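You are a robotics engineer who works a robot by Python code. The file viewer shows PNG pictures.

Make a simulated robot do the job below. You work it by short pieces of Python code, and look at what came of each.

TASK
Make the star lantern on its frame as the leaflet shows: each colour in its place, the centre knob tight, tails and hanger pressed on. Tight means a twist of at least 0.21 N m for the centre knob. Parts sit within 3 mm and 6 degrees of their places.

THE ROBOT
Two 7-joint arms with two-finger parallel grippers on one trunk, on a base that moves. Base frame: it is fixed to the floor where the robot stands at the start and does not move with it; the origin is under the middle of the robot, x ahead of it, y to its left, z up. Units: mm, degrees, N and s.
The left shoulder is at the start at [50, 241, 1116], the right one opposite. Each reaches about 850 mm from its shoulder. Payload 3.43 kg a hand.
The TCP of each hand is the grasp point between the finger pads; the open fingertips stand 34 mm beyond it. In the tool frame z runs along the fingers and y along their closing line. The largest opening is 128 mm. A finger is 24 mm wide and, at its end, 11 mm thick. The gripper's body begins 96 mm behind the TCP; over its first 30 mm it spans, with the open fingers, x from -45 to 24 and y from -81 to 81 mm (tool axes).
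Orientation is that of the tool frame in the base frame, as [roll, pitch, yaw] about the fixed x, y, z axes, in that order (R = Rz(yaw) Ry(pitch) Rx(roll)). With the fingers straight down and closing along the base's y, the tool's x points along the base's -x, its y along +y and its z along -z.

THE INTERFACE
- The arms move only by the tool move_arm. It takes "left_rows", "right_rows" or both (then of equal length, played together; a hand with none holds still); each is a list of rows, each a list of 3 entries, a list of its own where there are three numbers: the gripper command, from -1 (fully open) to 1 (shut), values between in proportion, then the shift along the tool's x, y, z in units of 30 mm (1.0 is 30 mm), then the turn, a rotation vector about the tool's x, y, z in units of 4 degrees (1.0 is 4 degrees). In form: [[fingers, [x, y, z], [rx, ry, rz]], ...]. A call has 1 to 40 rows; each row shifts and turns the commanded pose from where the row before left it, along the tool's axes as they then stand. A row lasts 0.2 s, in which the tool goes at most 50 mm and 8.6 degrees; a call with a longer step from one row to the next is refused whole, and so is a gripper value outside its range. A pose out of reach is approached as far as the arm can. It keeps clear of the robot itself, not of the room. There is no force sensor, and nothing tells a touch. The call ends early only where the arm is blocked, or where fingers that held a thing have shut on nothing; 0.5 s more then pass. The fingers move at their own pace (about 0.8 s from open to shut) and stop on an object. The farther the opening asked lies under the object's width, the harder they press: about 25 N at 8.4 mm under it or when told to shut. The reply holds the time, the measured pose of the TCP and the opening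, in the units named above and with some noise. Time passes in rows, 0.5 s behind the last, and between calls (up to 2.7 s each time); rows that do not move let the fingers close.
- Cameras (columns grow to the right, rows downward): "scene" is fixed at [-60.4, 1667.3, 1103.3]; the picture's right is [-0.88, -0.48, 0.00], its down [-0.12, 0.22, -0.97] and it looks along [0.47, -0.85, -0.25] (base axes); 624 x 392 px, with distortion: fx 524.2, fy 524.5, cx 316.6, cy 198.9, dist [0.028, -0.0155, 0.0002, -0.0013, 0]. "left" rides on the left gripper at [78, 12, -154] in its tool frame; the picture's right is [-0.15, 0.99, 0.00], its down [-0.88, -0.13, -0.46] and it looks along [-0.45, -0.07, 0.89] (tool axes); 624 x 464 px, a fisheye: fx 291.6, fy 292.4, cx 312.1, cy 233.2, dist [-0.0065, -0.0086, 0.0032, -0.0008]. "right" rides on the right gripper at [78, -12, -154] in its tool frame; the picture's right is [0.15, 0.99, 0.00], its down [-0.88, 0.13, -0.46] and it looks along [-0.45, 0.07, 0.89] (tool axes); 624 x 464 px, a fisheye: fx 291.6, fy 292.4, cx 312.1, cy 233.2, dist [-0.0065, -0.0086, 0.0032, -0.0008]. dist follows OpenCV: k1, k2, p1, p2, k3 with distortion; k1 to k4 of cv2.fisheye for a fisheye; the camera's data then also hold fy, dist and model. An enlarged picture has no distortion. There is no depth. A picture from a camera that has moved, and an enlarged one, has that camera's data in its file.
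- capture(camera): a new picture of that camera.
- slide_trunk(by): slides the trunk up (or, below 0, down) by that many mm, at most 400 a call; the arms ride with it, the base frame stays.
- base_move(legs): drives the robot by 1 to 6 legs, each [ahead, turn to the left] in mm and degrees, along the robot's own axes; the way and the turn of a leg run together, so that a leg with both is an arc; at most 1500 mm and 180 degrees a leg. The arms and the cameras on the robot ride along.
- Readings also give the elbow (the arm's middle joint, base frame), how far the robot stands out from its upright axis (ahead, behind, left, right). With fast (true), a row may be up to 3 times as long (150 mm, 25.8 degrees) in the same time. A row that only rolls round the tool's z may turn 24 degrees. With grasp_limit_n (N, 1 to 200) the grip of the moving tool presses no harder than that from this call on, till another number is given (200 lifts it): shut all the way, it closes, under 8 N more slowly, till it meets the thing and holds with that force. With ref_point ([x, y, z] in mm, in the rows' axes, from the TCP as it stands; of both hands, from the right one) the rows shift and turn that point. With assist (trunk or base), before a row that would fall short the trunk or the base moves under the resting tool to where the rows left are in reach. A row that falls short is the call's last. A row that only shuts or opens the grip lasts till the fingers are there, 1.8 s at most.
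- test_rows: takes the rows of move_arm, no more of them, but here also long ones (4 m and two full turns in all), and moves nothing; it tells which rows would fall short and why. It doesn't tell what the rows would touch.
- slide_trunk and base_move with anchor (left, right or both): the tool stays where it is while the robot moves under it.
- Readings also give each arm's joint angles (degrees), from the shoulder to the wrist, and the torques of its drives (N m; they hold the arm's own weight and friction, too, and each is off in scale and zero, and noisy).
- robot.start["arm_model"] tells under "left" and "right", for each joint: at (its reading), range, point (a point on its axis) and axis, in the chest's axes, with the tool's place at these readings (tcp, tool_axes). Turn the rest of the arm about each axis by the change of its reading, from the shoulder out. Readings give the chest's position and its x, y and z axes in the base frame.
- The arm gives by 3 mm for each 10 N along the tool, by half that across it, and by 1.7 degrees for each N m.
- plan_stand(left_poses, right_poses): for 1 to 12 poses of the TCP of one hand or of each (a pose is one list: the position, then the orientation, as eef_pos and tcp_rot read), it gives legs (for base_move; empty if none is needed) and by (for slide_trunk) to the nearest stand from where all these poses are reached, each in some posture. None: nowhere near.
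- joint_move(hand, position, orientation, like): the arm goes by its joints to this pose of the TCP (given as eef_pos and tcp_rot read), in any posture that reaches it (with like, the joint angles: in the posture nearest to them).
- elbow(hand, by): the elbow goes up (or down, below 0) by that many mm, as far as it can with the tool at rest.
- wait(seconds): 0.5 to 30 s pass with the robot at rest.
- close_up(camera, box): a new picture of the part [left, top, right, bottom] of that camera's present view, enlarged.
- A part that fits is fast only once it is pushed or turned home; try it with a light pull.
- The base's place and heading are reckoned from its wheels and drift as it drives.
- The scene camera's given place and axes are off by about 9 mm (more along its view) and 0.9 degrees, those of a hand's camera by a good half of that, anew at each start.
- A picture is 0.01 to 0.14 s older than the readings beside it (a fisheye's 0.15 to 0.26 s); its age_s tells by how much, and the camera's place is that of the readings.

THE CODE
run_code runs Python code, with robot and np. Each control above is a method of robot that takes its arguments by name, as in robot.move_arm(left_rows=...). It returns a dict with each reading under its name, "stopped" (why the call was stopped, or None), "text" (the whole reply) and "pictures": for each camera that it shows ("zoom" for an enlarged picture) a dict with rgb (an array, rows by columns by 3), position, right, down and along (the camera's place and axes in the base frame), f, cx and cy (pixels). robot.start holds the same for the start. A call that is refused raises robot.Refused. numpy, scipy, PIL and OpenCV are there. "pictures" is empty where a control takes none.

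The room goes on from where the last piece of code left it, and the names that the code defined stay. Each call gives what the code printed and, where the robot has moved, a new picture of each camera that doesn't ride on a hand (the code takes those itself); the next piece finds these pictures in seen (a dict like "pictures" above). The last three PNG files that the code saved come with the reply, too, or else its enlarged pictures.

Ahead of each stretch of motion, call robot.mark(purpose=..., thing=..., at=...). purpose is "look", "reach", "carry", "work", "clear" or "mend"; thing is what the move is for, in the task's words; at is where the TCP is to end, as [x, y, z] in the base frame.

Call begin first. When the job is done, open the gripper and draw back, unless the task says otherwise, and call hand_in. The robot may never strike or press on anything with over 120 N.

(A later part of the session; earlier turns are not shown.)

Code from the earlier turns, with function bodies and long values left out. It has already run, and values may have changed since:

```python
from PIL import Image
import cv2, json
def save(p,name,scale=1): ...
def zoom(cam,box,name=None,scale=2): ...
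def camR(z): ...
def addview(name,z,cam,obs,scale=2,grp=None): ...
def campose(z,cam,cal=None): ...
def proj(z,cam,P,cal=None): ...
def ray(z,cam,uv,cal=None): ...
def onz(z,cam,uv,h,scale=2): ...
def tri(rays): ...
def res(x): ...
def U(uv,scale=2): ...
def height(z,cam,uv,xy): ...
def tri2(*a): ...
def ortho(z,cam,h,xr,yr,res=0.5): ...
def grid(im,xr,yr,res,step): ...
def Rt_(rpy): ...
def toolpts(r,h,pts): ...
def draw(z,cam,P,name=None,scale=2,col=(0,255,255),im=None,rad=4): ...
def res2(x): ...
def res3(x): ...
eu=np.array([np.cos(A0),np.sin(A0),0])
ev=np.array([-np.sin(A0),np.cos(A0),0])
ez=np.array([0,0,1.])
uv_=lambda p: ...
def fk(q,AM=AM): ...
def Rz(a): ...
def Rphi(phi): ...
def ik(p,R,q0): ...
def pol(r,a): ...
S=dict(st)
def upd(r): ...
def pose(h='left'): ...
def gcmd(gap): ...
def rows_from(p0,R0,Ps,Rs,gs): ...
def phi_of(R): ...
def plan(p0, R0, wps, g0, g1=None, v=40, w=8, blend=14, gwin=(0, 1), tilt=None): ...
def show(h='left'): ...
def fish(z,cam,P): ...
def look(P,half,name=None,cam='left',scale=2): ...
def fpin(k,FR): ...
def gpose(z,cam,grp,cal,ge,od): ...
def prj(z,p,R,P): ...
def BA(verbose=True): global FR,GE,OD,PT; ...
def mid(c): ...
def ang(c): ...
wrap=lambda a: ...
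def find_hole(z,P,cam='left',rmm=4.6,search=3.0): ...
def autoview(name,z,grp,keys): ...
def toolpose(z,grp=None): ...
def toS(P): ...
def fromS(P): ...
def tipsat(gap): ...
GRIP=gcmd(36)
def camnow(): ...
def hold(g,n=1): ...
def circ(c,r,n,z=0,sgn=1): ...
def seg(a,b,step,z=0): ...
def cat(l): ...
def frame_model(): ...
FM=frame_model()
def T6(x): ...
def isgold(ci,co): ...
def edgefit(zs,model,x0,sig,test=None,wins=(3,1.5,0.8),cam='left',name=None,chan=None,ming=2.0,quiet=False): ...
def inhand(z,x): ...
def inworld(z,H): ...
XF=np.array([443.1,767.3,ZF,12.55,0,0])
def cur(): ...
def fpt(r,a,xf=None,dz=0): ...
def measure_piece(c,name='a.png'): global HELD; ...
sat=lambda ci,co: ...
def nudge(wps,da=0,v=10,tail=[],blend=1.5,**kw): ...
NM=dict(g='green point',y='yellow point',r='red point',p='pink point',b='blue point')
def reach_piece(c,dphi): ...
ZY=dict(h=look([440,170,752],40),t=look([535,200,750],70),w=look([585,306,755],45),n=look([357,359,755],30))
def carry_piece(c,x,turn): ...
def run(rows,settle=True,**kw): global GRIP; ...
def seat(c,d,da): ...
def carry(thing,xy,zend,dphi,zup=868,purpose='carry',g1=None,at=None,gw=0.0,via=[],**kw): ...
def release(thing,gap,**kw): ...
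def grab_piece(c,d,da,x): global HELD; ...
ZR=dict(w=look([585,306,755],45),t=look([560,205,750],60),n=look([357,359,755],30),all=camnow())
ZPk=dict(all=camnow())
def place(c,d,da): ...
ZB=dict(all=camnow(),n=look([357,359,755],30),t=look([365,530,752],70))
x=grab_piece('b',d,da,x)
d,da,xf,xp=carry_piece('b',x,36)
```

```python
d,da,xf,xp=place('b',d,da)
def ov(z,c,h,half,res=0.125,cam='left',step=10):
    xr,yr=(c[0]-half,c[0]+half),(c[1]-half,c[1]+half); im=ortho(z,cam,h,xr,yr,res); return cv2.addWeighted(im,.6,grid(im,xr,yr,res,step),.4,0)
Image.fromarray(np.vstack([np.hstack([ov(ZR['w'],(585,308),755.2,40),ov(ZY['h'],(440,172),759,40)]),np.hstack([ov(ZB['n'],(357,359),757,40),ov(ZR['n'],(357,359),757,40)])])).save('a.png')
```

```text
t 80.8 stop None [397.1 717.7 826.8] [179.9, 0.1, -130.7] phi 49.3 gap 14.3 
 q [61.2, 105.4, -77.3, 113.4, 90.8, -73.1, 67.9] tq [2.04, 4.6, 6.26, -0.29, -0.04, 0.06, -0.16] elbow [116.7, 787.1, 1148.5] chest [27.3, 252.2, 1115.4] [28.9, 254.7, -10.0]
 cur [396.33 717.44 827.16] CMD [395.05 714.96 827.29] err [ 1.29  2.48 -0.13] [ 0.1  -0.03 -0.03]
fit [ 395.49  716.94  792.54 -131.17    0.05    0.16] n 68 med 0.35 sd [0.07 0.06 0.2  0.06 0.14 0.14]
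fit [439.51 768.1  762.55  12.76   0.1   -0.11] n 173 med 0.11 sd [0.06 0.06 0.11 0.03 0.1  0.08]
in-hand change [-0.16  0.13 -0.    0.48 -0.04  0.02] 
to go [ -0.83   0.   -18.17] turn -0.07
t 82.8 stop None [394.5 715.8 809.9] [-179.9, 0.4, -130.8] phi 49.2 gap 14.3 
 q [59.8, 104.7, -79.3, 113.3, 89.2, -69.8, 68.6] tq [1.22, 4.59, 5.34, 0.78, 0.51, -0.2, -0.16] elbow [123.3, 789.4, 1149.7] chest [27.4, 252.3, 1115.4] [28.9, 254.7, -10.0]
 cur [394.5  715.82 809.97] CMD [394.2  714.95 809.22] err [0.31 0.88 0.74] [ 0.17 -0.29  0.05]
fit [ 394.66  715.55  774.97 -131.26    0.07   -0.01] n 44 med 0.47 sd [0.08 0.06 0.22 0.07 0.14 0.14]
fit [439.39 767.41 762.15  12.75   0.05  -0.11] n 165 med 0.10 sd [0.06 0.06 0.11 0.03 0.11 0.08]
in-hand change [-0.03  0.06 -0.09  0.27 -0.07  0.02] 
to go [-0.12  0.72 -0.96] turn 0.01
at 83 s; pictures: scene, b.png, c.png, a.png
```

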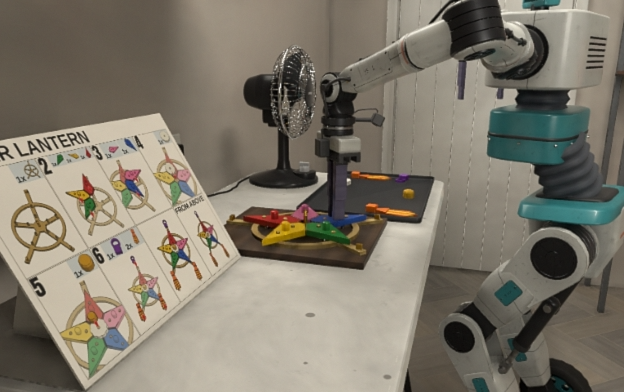

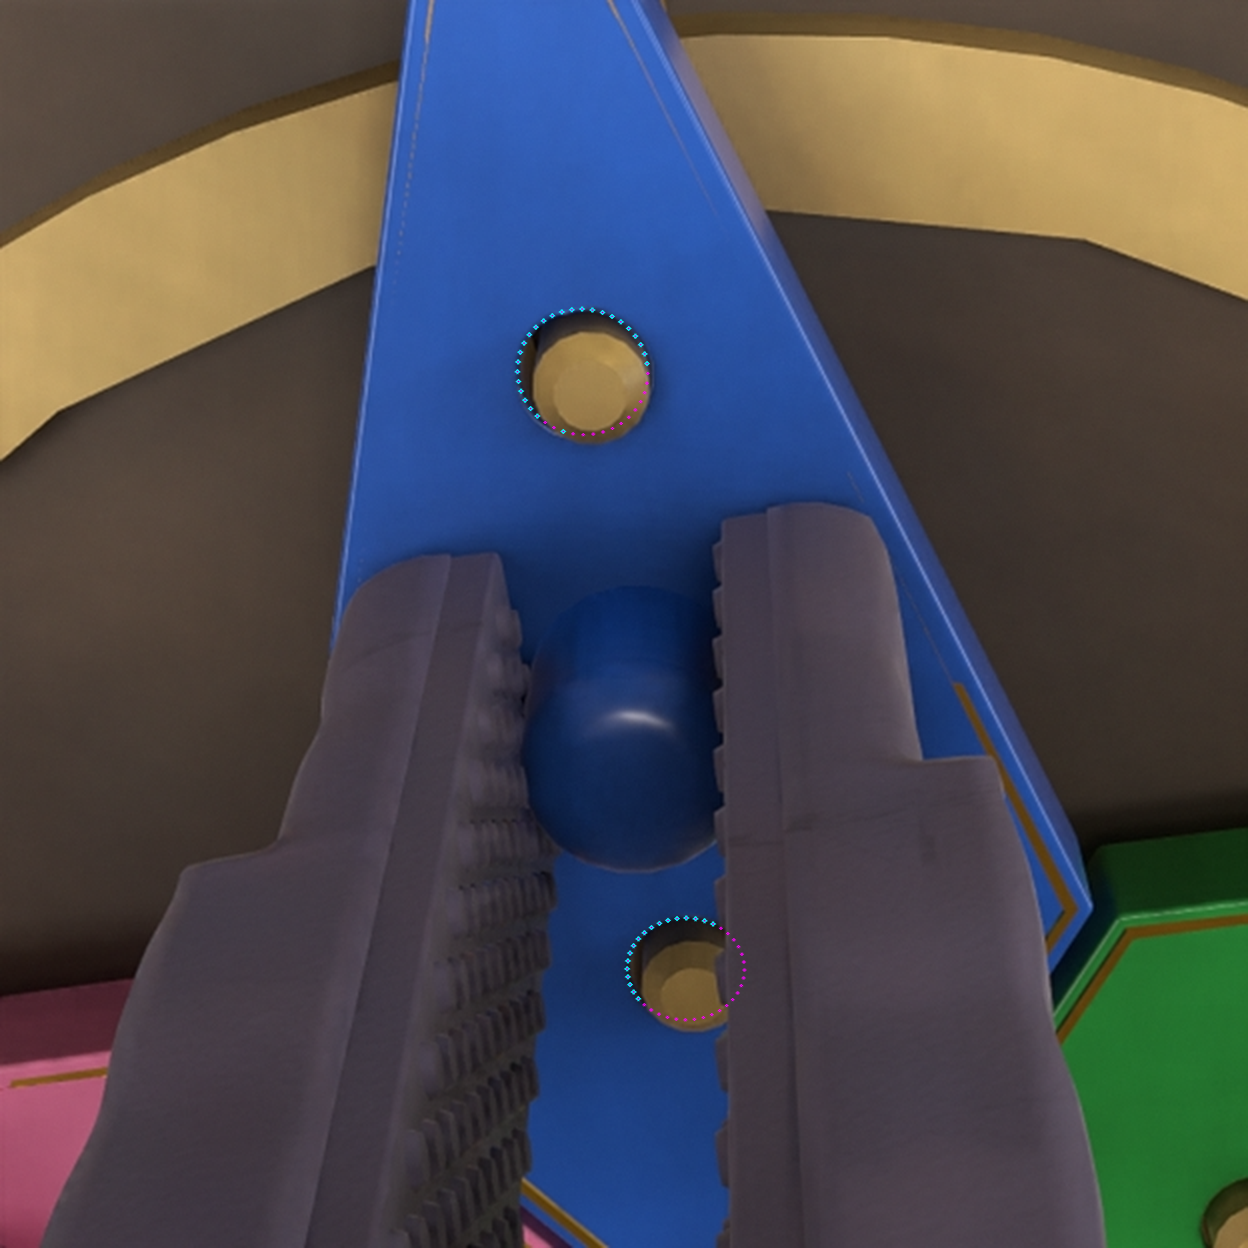

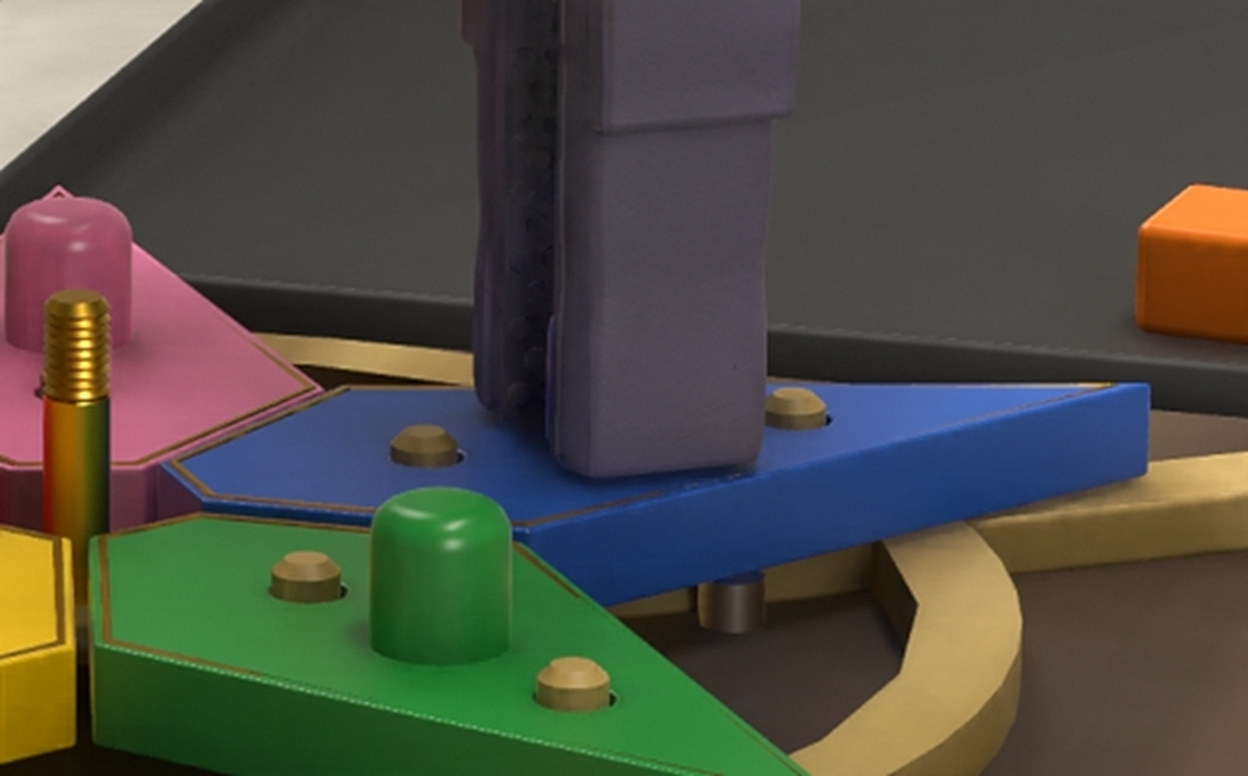

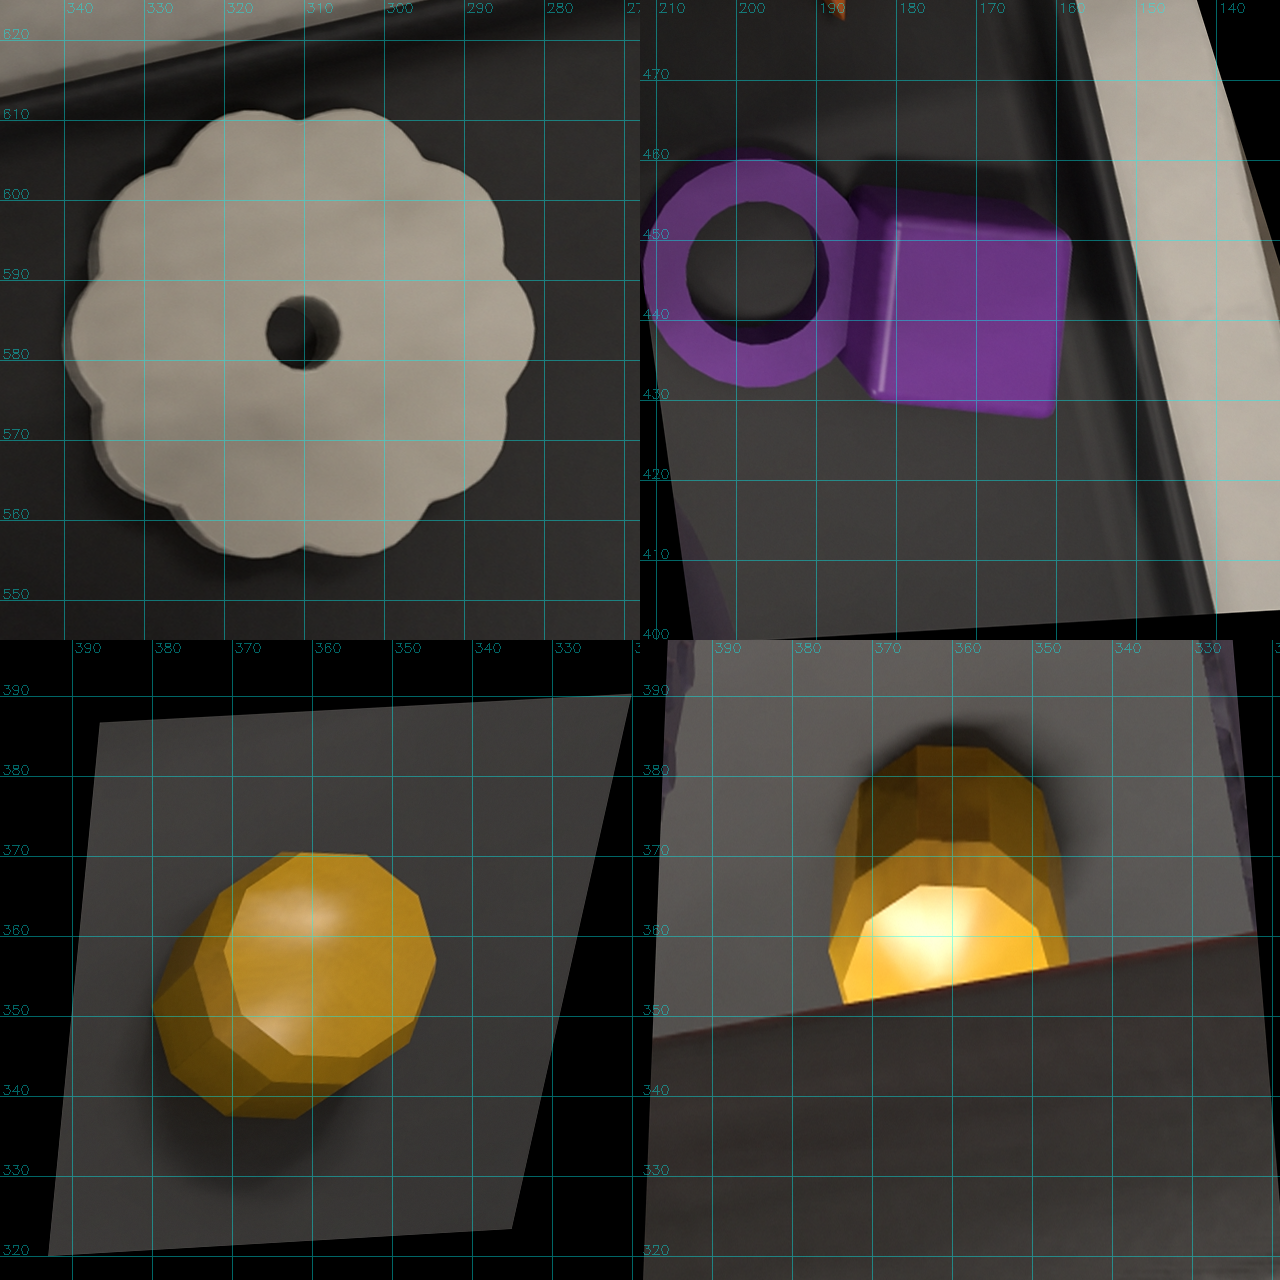

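```python
o=np.array([683.5*eu+805.75*ev+743.5*ez])[0]; up=(150.25*eu+260.5*ez); up/=np.linalg.norm(up)
def leaf(z,cam,ar,br,res):
    A,B=np.meshgrid(np.arange(ar[1],ar[0],-res),np.arange(br[1],br[0],-res)); P=o+A.ravel()[:,None]*ev+B.ravel()[:,None]*up
    uv=proj(z,cam,P); return cv2.remap(np.asarray(z['rgb']).astype(np.uint8),uv[:,0].reshape(A.shape).astype(np.float32),uv[:,1].reshape(A.shape).astype(np.float32),cv2.INTER_CUBIC)
z1=zoom('scene',[175,205,240,272]); z2=zoom('scene',[70,295,130,360]); z3=zoom('scene',[145,145,200,205])
Image.fromarray(leaf(z1,'scene',(0,125),(0,140),0.14)).save('a.png')
Image.fromarray(leaf(z2,'scene',(320,420),(20,120),0.1)).save('b.png')
Image.fromarray(leaf(z3,'scene',(5,115),(140,250),0.11)).save('c.png')
```

```text
at 83 s; pictures: a.png, b.png, c.png
```

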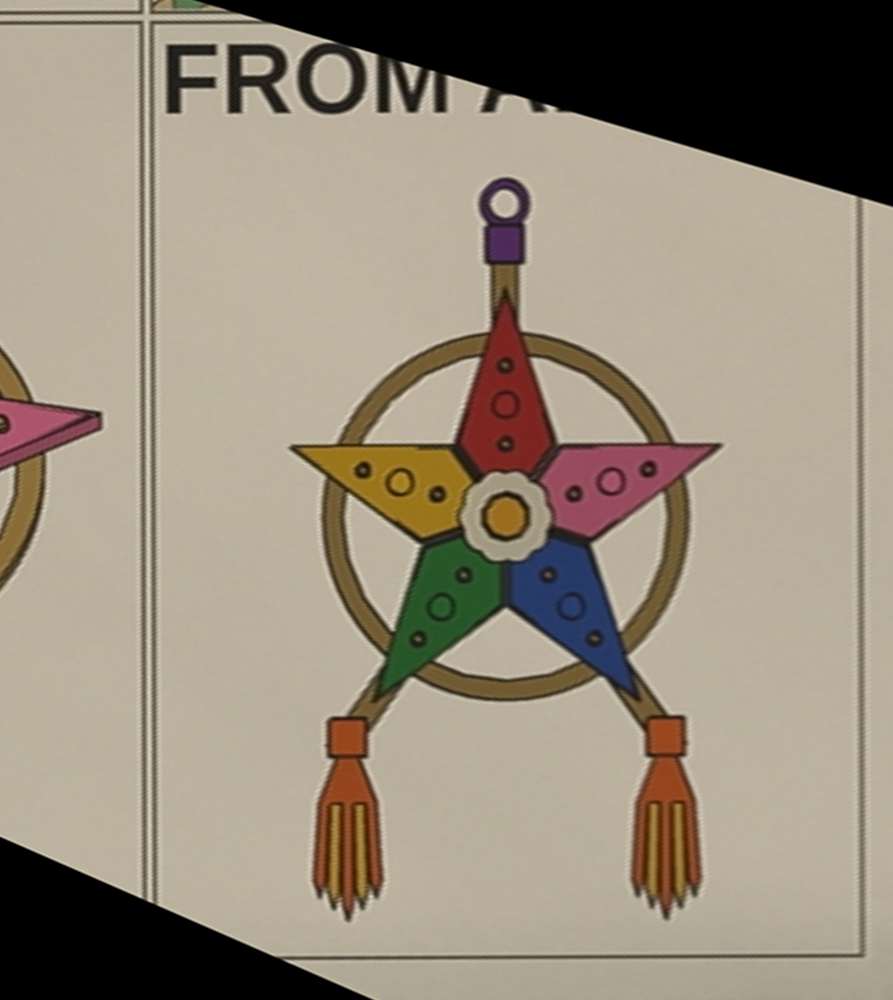

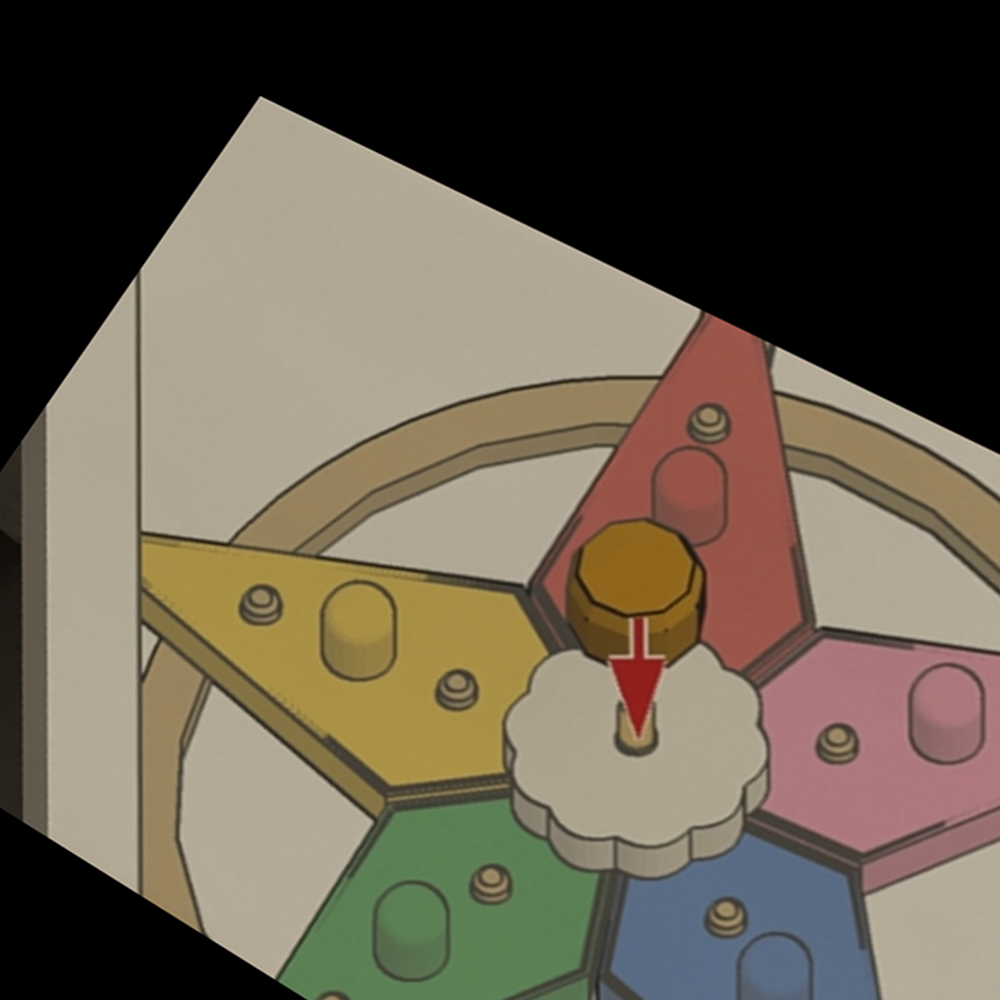

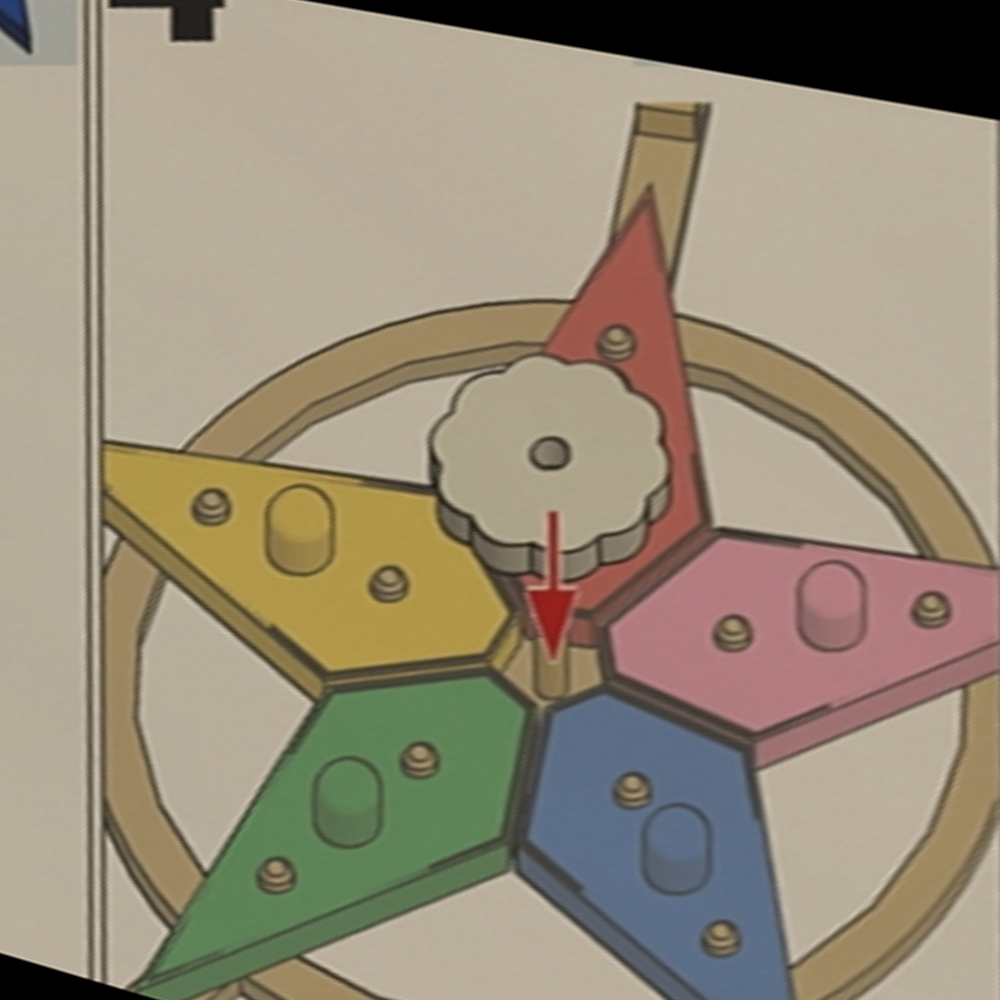

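```python
def rosette_model():
    l=[circ((0,0),4.65,40,sgn=-1)]
    for k in range(10):
        a=np.radians(np.linspace(-25,25,9)); N=np.c_[np.cos(a),np.sin(a),0*a]; P=np.array([29-RL,0,0])+RL*N; l.append((P@Rz(36*k).T,N@Rz(36*k).T))
    return cat(l)
RL=11.; WM=rosette_model()
white=lambda ci,co: ci.min()>70 and ci.max()-ci.min()<0.3*ci.max()
xw=edgefit([ZR['w']],WM,[583.5,310.1,755.2,18.5,0,0],[5,5,2,5,.2,.2],white,wins=(1.5,.8),name='a.png')
xw2=edgefit([ZY['w']],WM,[583.5,310.1,755.2,18.5,0,0],[5,5,2,5,.2,.2],white,wins=(3,1.5,.8))
release(NM['b'],36)
carry('white rosette',xw,800,18.5-phi_of(cur()[1]),zup=858,purpose='reach',g1=gcmd(76),gw=0.15,at=[xw[0],xw[1],782.5])
z=look(xw[:3],50); xw=edgefit([z],WM,xw,[5,5,1,5,.2,.2],white,wins=(4,3,1.5,.8),name='b.png')
p,R=toolpose(z); print(xw[:3]-p,phi_of(R))
zsw=look(toS(xw[:3])[0],50,'c.png',cam='scene')
```

```text
fit [583.53 309.95 754.22  19.11   0.03   0.02] n 129 med 0.22 sd [0.03 0.04 0.17 0.23 0.17 0.17]
fit [584.74 310.82 753.06  18.95  -0.09   0.07] n 103 med 0.30 sd [0.05 0.05 0.17 0.21 0.15 0.17]
t 83.5 stop None [394.2 715.9 808.6] [179.9, -0.1, -130.8] phi 49.2 gap 35.6 
 q [59.8, 104.6, -79.2, 113.0, 89.7, -70.2, 68.3] tq [1.94, 4.45, 6.48, -0.66, 0.04, 0.0, -0.23] elbow [123.3, 789.4, 1149.7] chest [27.3, 252.2, 1115.4] [28.9, 254.7, -10.0]
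 cur [393.25 715.85 809.21] CMD [394.2  714.95 809.22] err [-0.95  0.9  -0.01] [-0.04  0.18  0.05]
rows 16
t 87.6 stop None [584.2 307.8 800.8] [-180.0, 0.1, -161.7] phi 18.3 gap 75.4 
 q [72.2, 26.6, -76.2, 76.8, 73.3, -91.7, 76.3] tq [14.62, -0.24, 6.23, 1.87, -0.05, 0.06, -0.12] elbow [408.1, 553.9, 1033.3] chest [28.6, 251.5, 1116.0] [28.9, 254.7, -10.0]
 cur [584.06 308.34 800.92] CMD [583.53 309.95 800.  ] err [ 0.54 -1.61  0.92] [ 0.   -0.07 -0.15]
fit [583.44 310.54 753.98  18.98   0.08   0.05] n 130 med 0.22 sd [0.07 0.02 0.16 0.21 0.15 0.15]
[ -0.49   1.66 -47.07] 18.402776871939256
at 88 s; pictures: scene, a.png, b.png, c.png
```

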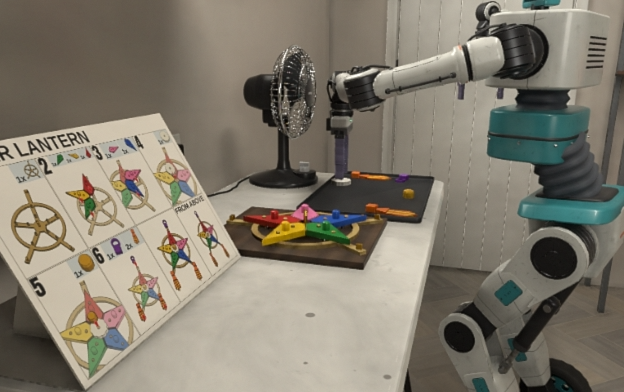

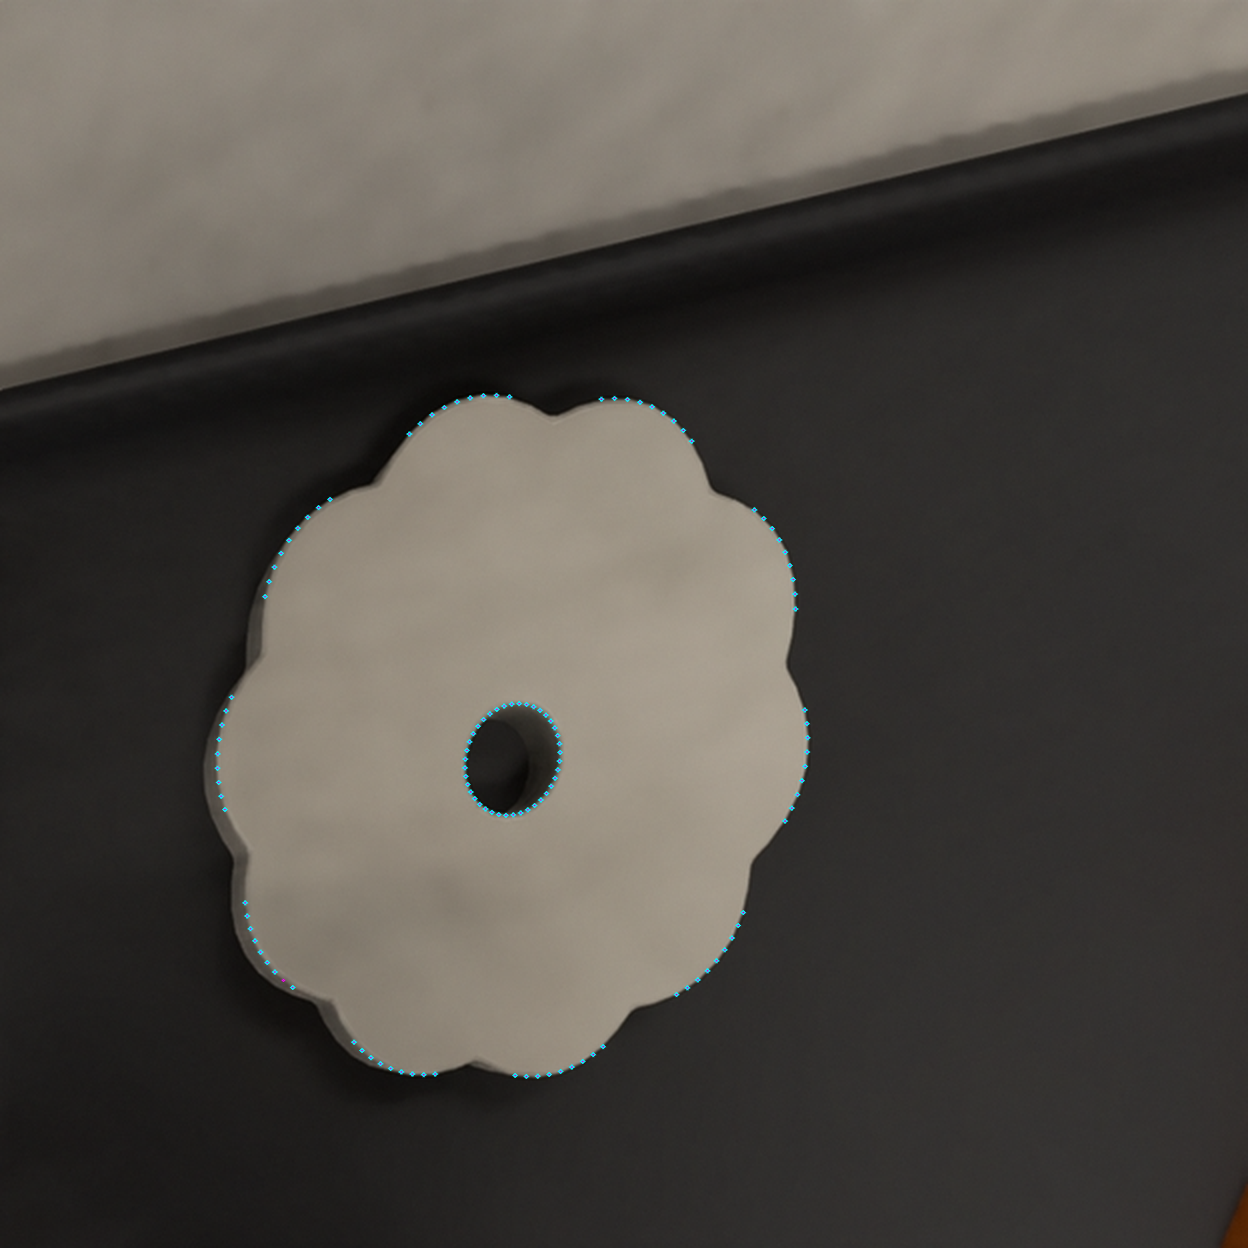

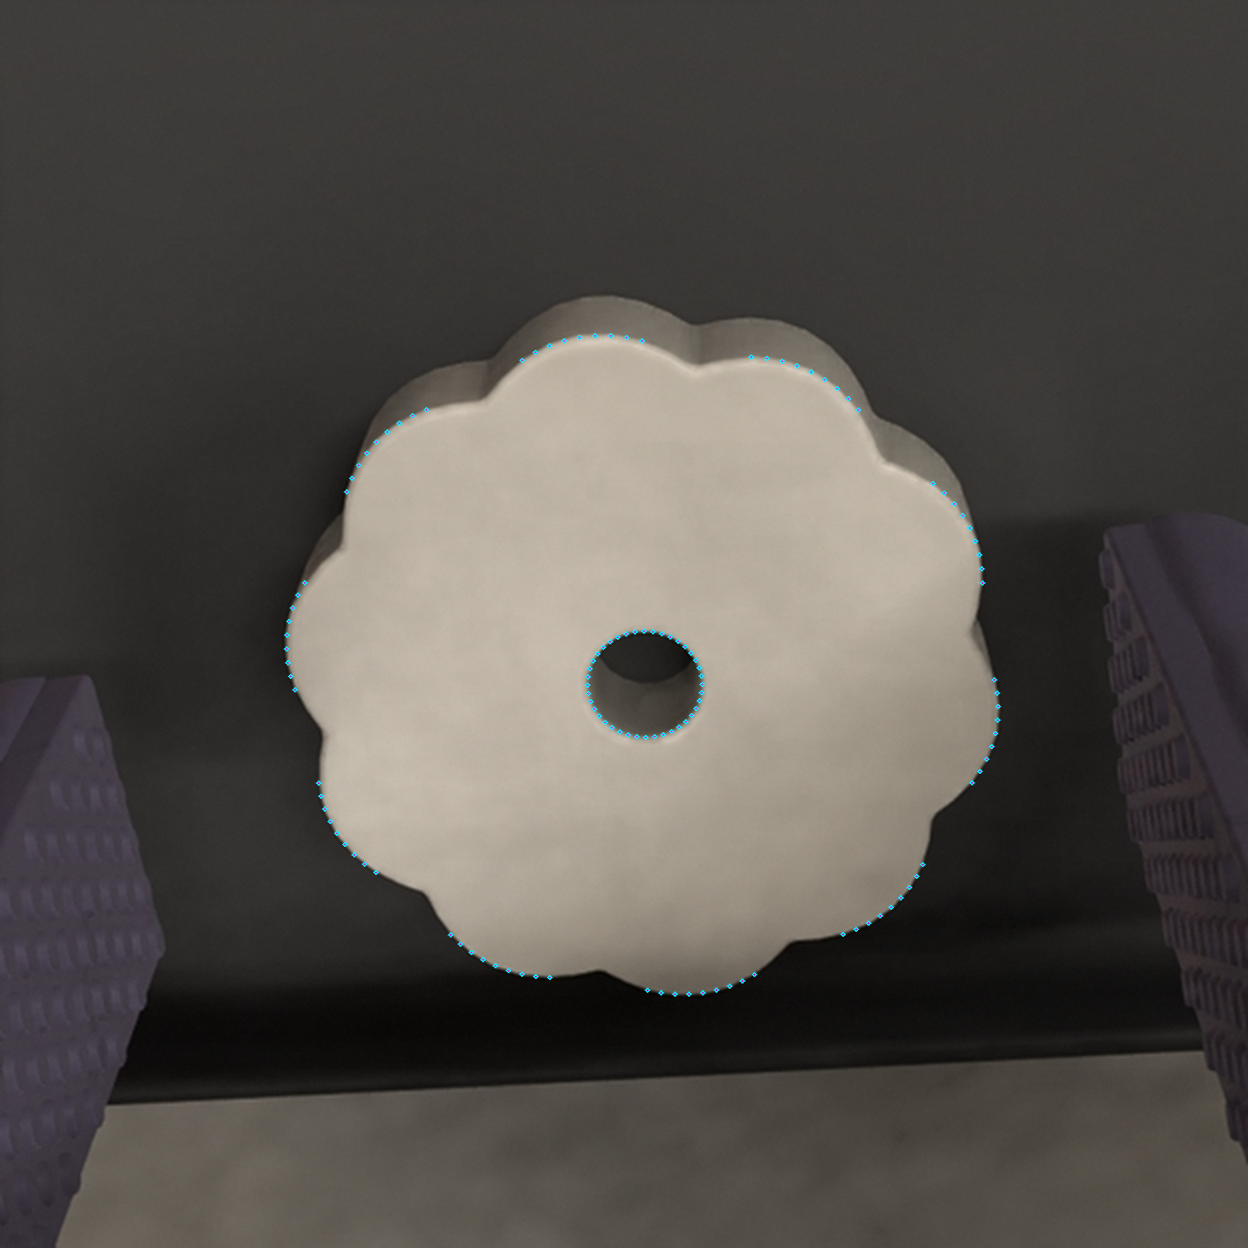

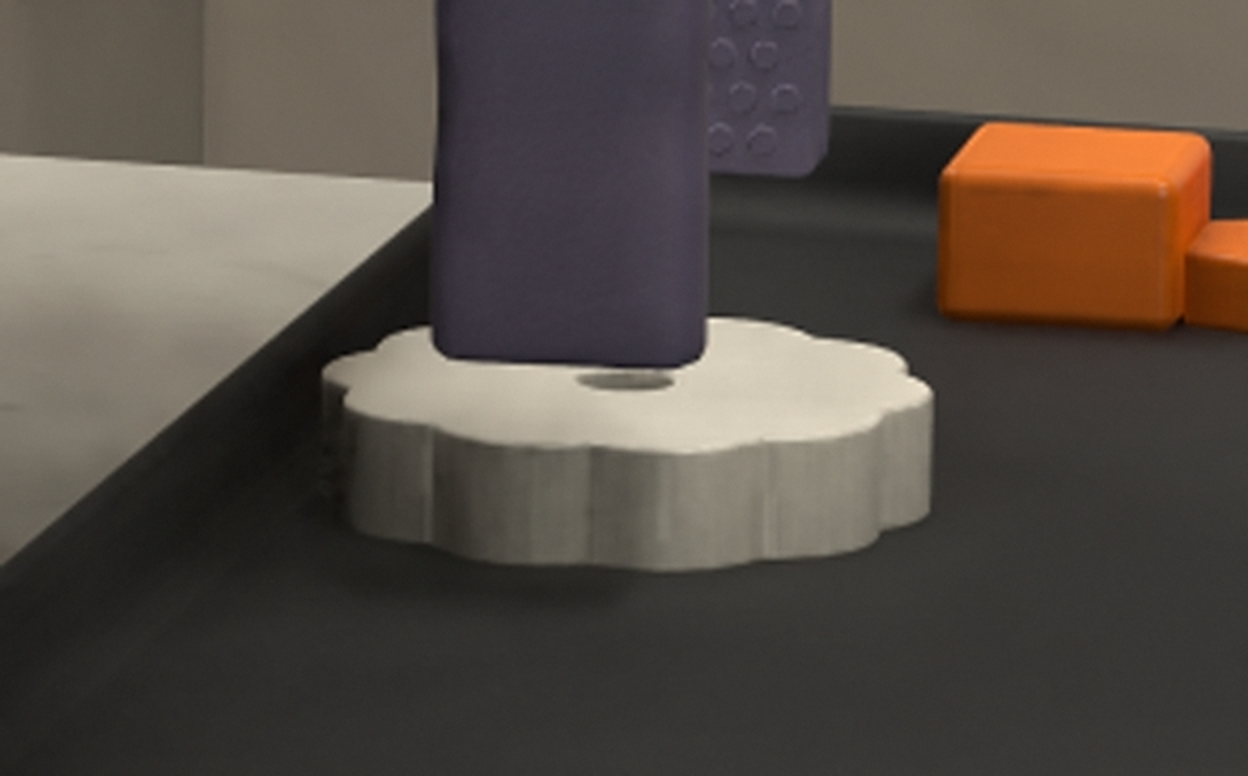

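```python
ZW=dict(t=look([540,200,752],75),h=look([440,175,752],40),th=look([583,208,755],30))
d=xw[:3]+[0,0,28.4]-p; da=xw[3]-phi_of(R)
run(plan(p,R,[(p[0]+d[0],p[1]+d[1],p[2]+d[2]*.6,da),(*(p+d),da)],GRIP,v=12,blend=3)+hold(GRIP)+hold(1),settle=False)
z=look(xw[:3],50); xw=edgefit([z],WM,xw,[5,5,1,5,.2,.2],white,wins=(3,1.5,.8)); HELD=inhand(z,xw); print(HELD[1])
assert 52<S['left_finger_gap']<58 and HELD[1][2]<30.5
XF[:4]=[439.6,768.3,762.3,12.8]
t=fpt(0,0); dphi=XF[3]+18-xw[3]; off=Rphi(phi_of(cur()[1])+dphi)@HELD[1]
carry('white rosette',t-off,(t-off)[2]+11+36.6+5,dphi,zup=872,at=t-off+[0,0,23])
def measure_ros():
    x0=inworld(camnow(),HELD); zh=look(x0[:3],45)
    xp=edgefit([zh],WM,x0,[3,3,.5,3,.2,.2],white,wins=(2,.8,.5),name='b.png')
    xf=edgefit([look(fpt(30,phi_of(cur()[1])+180-XF[3]),150)],FM,XF,[5,5,1,2,.2,.2],isgold,name='a.png')
    d=fpt(0,0,xf,23)-xp[:3]; da=xf[3]+18-xp[3]; print('in-hand change',xp-x0,'\nto go',d,'turn %.2f'%da)
    look(toS(fpt(0,0)+[0,0,30])[0],60,'c.png',cam='scene'); return d,da,xf,xp
d,da,xf,xp=measure_ros()
```

```text
t 90.0 stop None [581.9 311.  783.7] [-179.9, 0.0, -161.1] phi 18.9 gap 54.5 
 q [70.4, 26.7, -76.6, 76.4, 72.1, -89.8, 76.4] tq [13.84, -0.65, 5.95, 2.01, -0.05, 0.09, -0.16] elbow [407.3, 556.4, 1024.8] chest [28.6, 251.5, 1116.0] [28.9, 254.7, -10.0]
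 cur [582.22 310.36 783.26] CMD [583.02 311.62 781.33] err [-0.8  -1.26  1.93] [-0.11 -0.07 -0.11]
fit [583.31 309.67 754.75  19.05   0.12   0.01] n 120 med 0.28 sd [0.09 0.02 0.19 0.22 0.14 0.15]
[-0.71 -0.26 28.07]
rows 17
t 94.4 stop None [440.7 769.2 842.1] [179.8, 0.1, -149.6] phi 30.4 gap 54.5 
 q [61.0, 99.5, -72.2, 97.2, 93.0, -78.7, 38.5] tq [3.22, 5.46, 6.53, -0.47, -0.06, 0.09, -0.13] elbow [147.6, 788.1, 1137.7] chest [28.6, 251.5, 1115.6] [28.9, 254.7, -10.0]
 cur [439.93 769.46 842.72] CMD [438.86 768.16 842.97] err [ 1.07  1.3  -0.25] [ 0.27 -0.02 -0.3 ]
fit [439.9  769.99 815.26  30.48   0.51   0.01] n 107 med 0.33 sd [0.08 0.03 0.19 0.22 0.15 0.15]
fit [438.28 768.86 762.53  12.65   0.12  -0.11] n 214 med 0.10 sd [0.06 0.09 0.11 0.03 0.12 0.09]
in-hand change [-0.02 -0.01 -0.02  0.03  0.01 -0.01] 
to go [ -1.67  -1.18 -29.73] turn 0.17
at 94 s; pictures: scene, b.png, a.png, c.png
```

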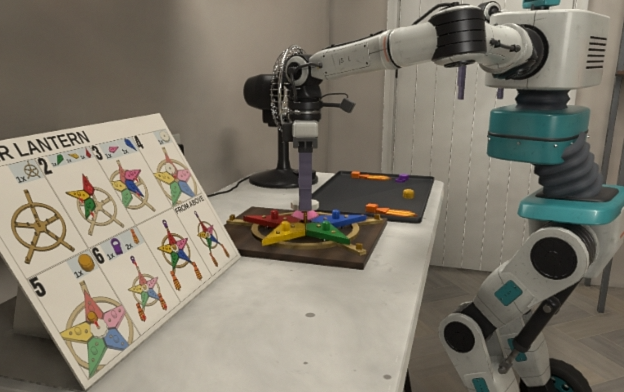

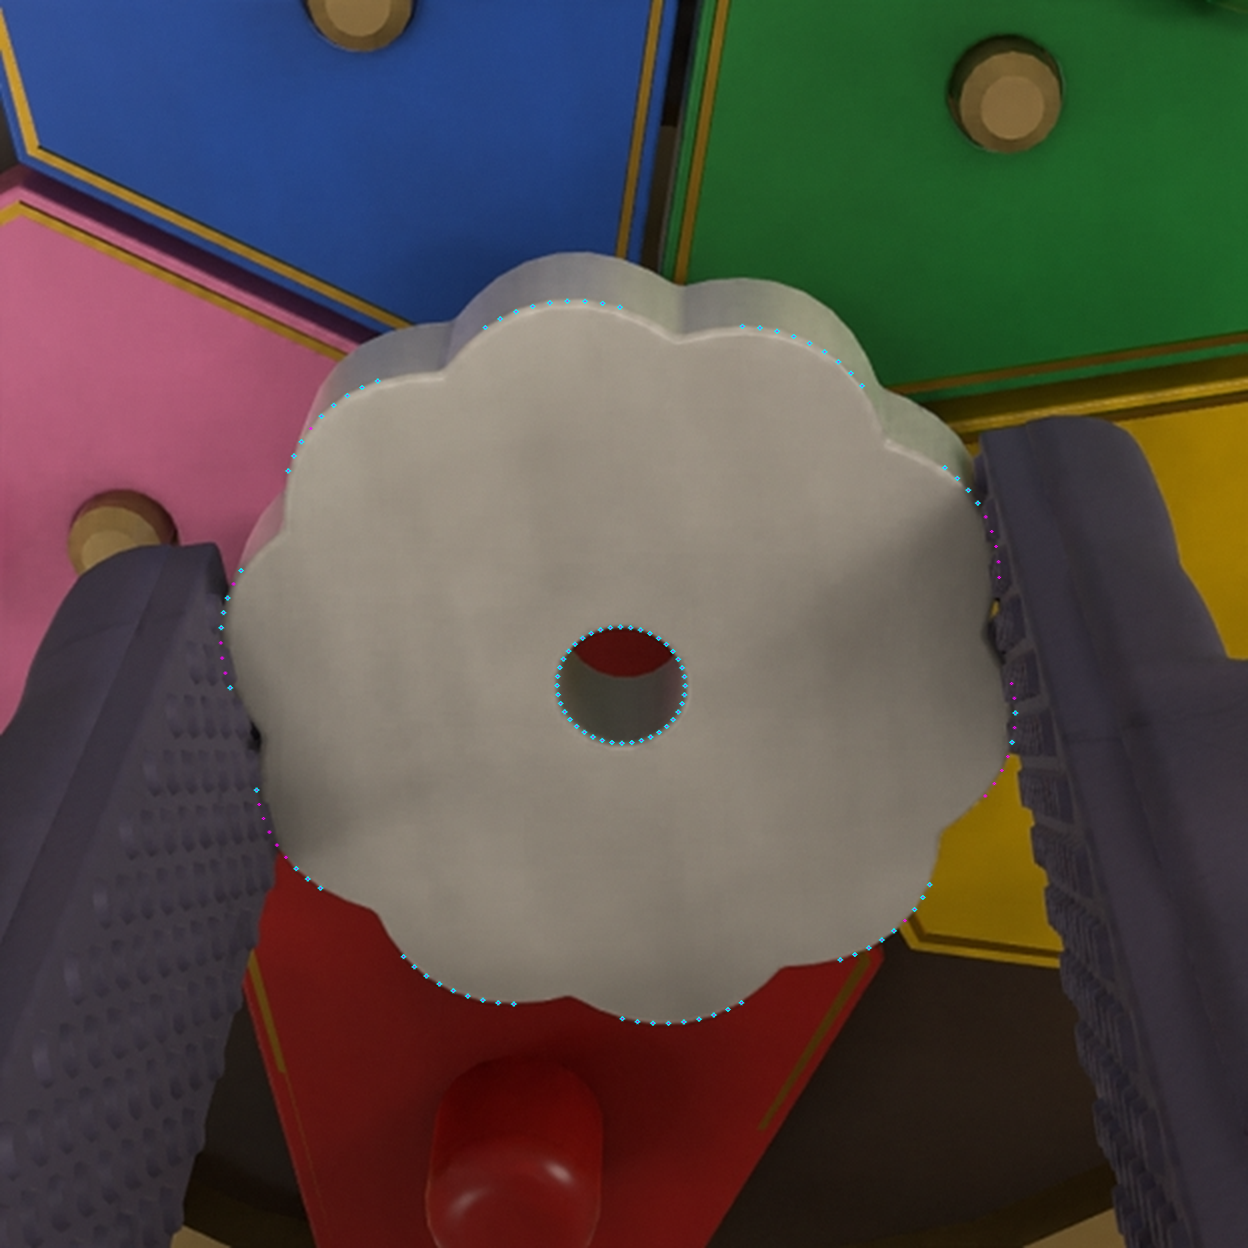

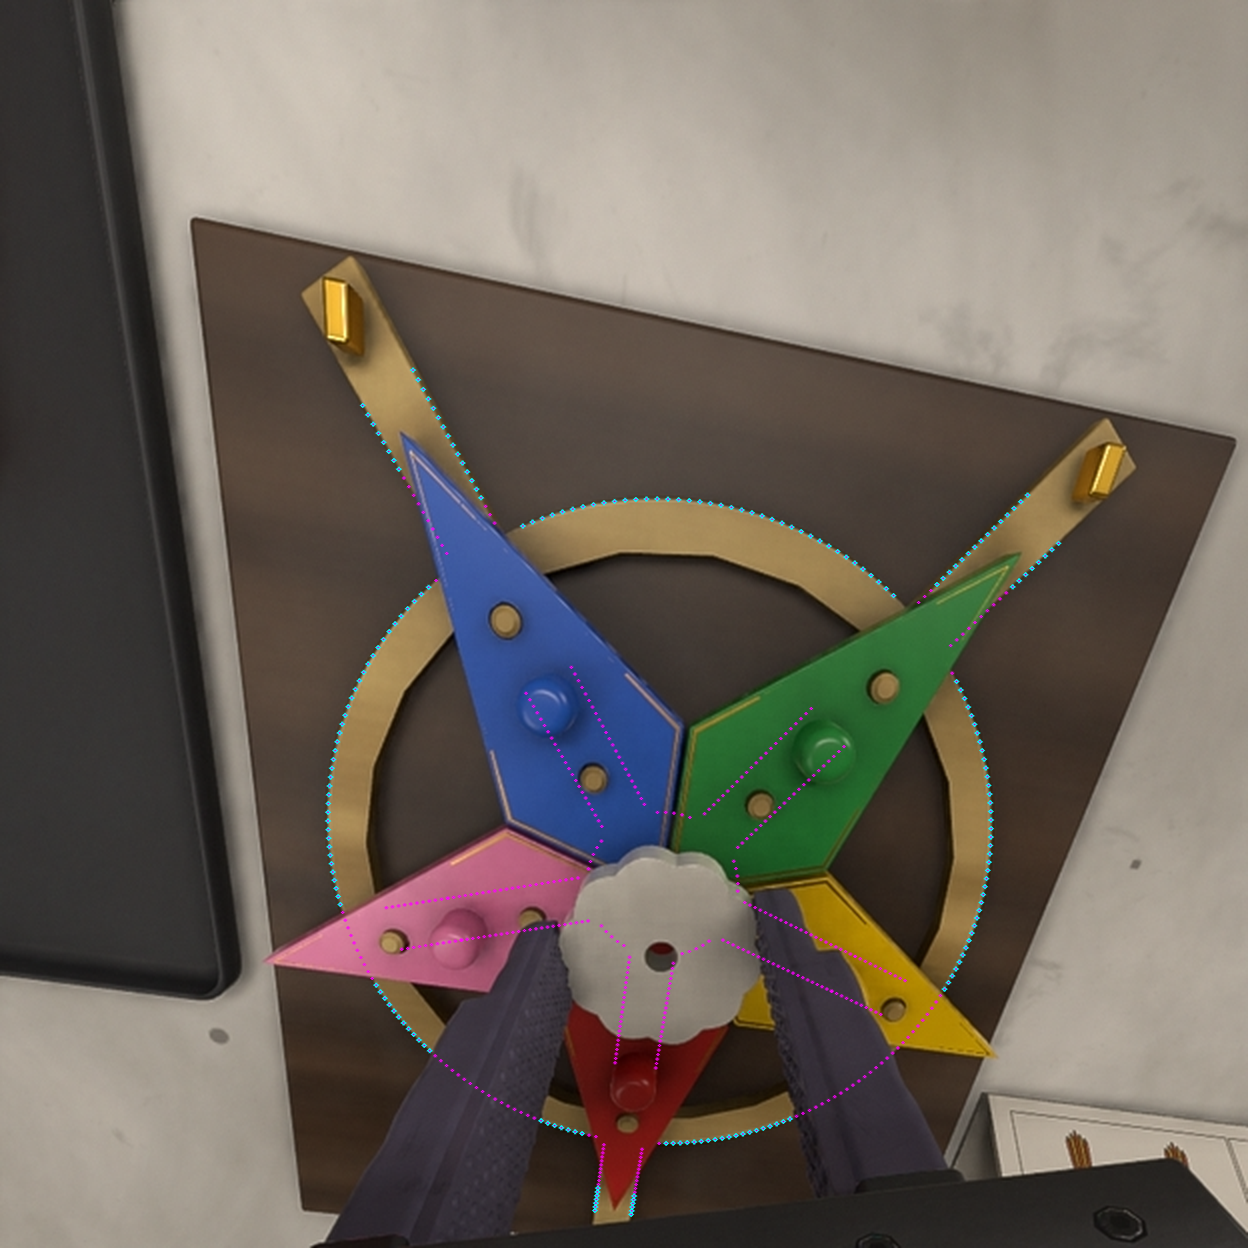

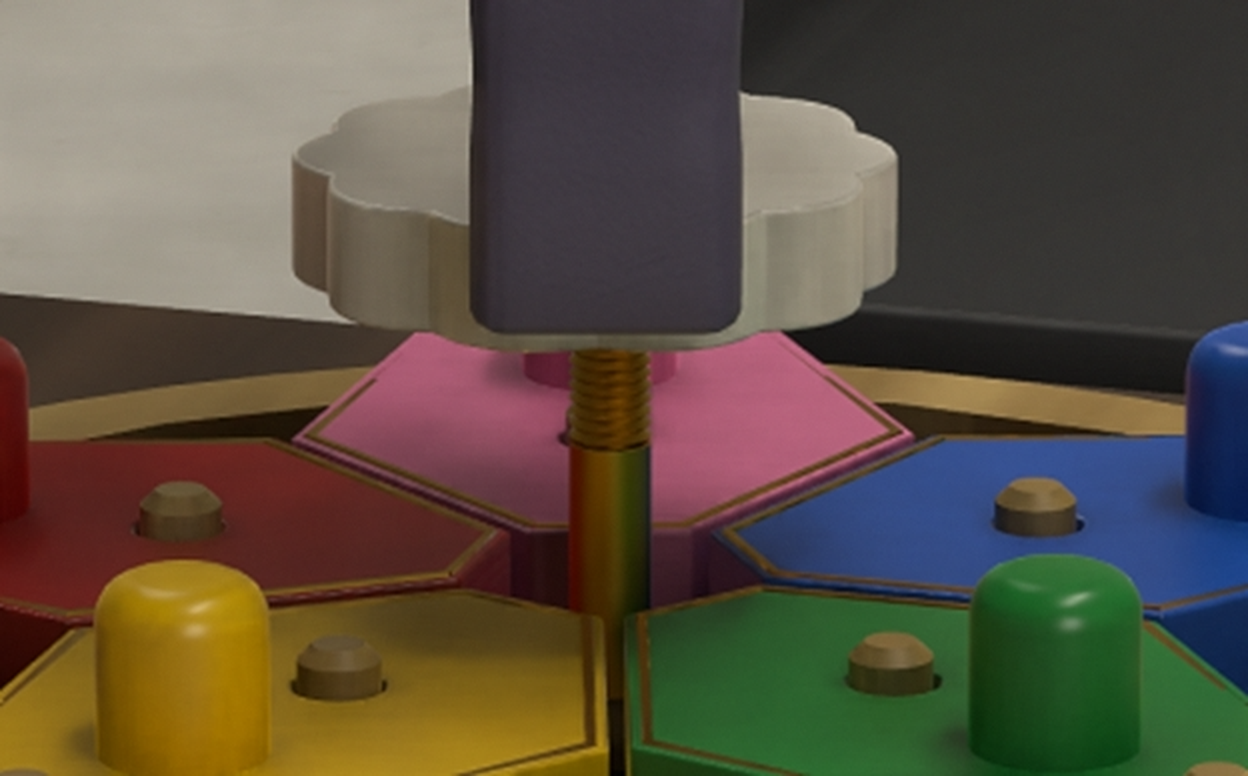

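```python
ZPost=dict(b=look(fpt(166,216,xf,5),25),g=look(fpt(166,144,xf,5),25),xf=xf)
nudge([[d[0],d[1],d[2]+24.6+2.2]],da); d,da,xf,xp=measure_ros()
assert np.hypot(*d[:2])<1.3
nudge([[d[0],d[1],min(0,d[2]+24.6+1.5)],[d[0],d[1],d[2]+0.2]],da,v=7); d,da,xf,xp=measure_ros()
```

```text
t 95.4 stop None [440.8 767.5 840. ] [179.8, 0.1, -149.0] phi 31.0 gap 54.5 
 q [60.7, 99.6, -72.6, 97.5, 93.0, -78.1, 39.2] tq [3.39, 5.61, 6.98, -0.67, -0.07, 0.08, -0.16] elbow [145.1, 788.7, 1139.2] chest [28.6, 251.5, 1115.6] [28.9, 254.7, -10.0]
 cur [439.9  767.52 839.98] CMD [437.19 766.95 840.05] err [ 2.71  0.57 -0.07] [0.23 0.03 0.1 ]
fit [439.71 767.78 811.83  30.98   0.42   0.07] n 111 med 0.38 sd [0.08 0.03 0.19 0.21 0.14 0.15]
fit [439.3  767.43 761.99  12.69   0.09  -0.05] n 214 med 0.10 sd [0.06 0.09 0.11 0.03 0.12 0.09]
in-hand change [-0.01 -0.02 -0.07 -0.02  0.01 -0.05] 
to go [ -0.43  -0.39 -26.84] turn -0.28
t 97.6 stop None [440.3 767.4 814.3] [179.8, 0.1, -149.5] phi 30.5 gap 54.5 
 q [58.6, 98.5, -75.1, 96.8, 92.4, -73.4, 38.9] tq [3.11, 5.63, 6.37, -0.56, -0.04, 0.05, -0.16] elbow [150.5, 789.9, 1133.4] chest [28.6, 251.5, 1115.6] [28.9, 254.7, -10.0]
 cur [439.99 766.84 813.96] CMD [436.78 766.46 813.41] err [3.21 0.38 0.55] [ 0.2  -0.   -0.14]
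fit [440.47 766.49 785.29  30.45   0.34  -0.09] n 97 med 0.40 sd [0.07 0.03 0.17 0.19 0.14 0.14]
fit [440.4  766.63 762.53  12.67  -0.02  -0.09] n 198 med 0.10 sd [0.06 0.12 0.1  0.04 0.14 0.08]
in-hand change [ 0.04 -0.01 -0.26  0.01 -0.01 -0.14] 
to go [-0.11  0.14  0.24] turn 0.23
at 98 s; pictures: scene, b.png, a.png, c.png
```

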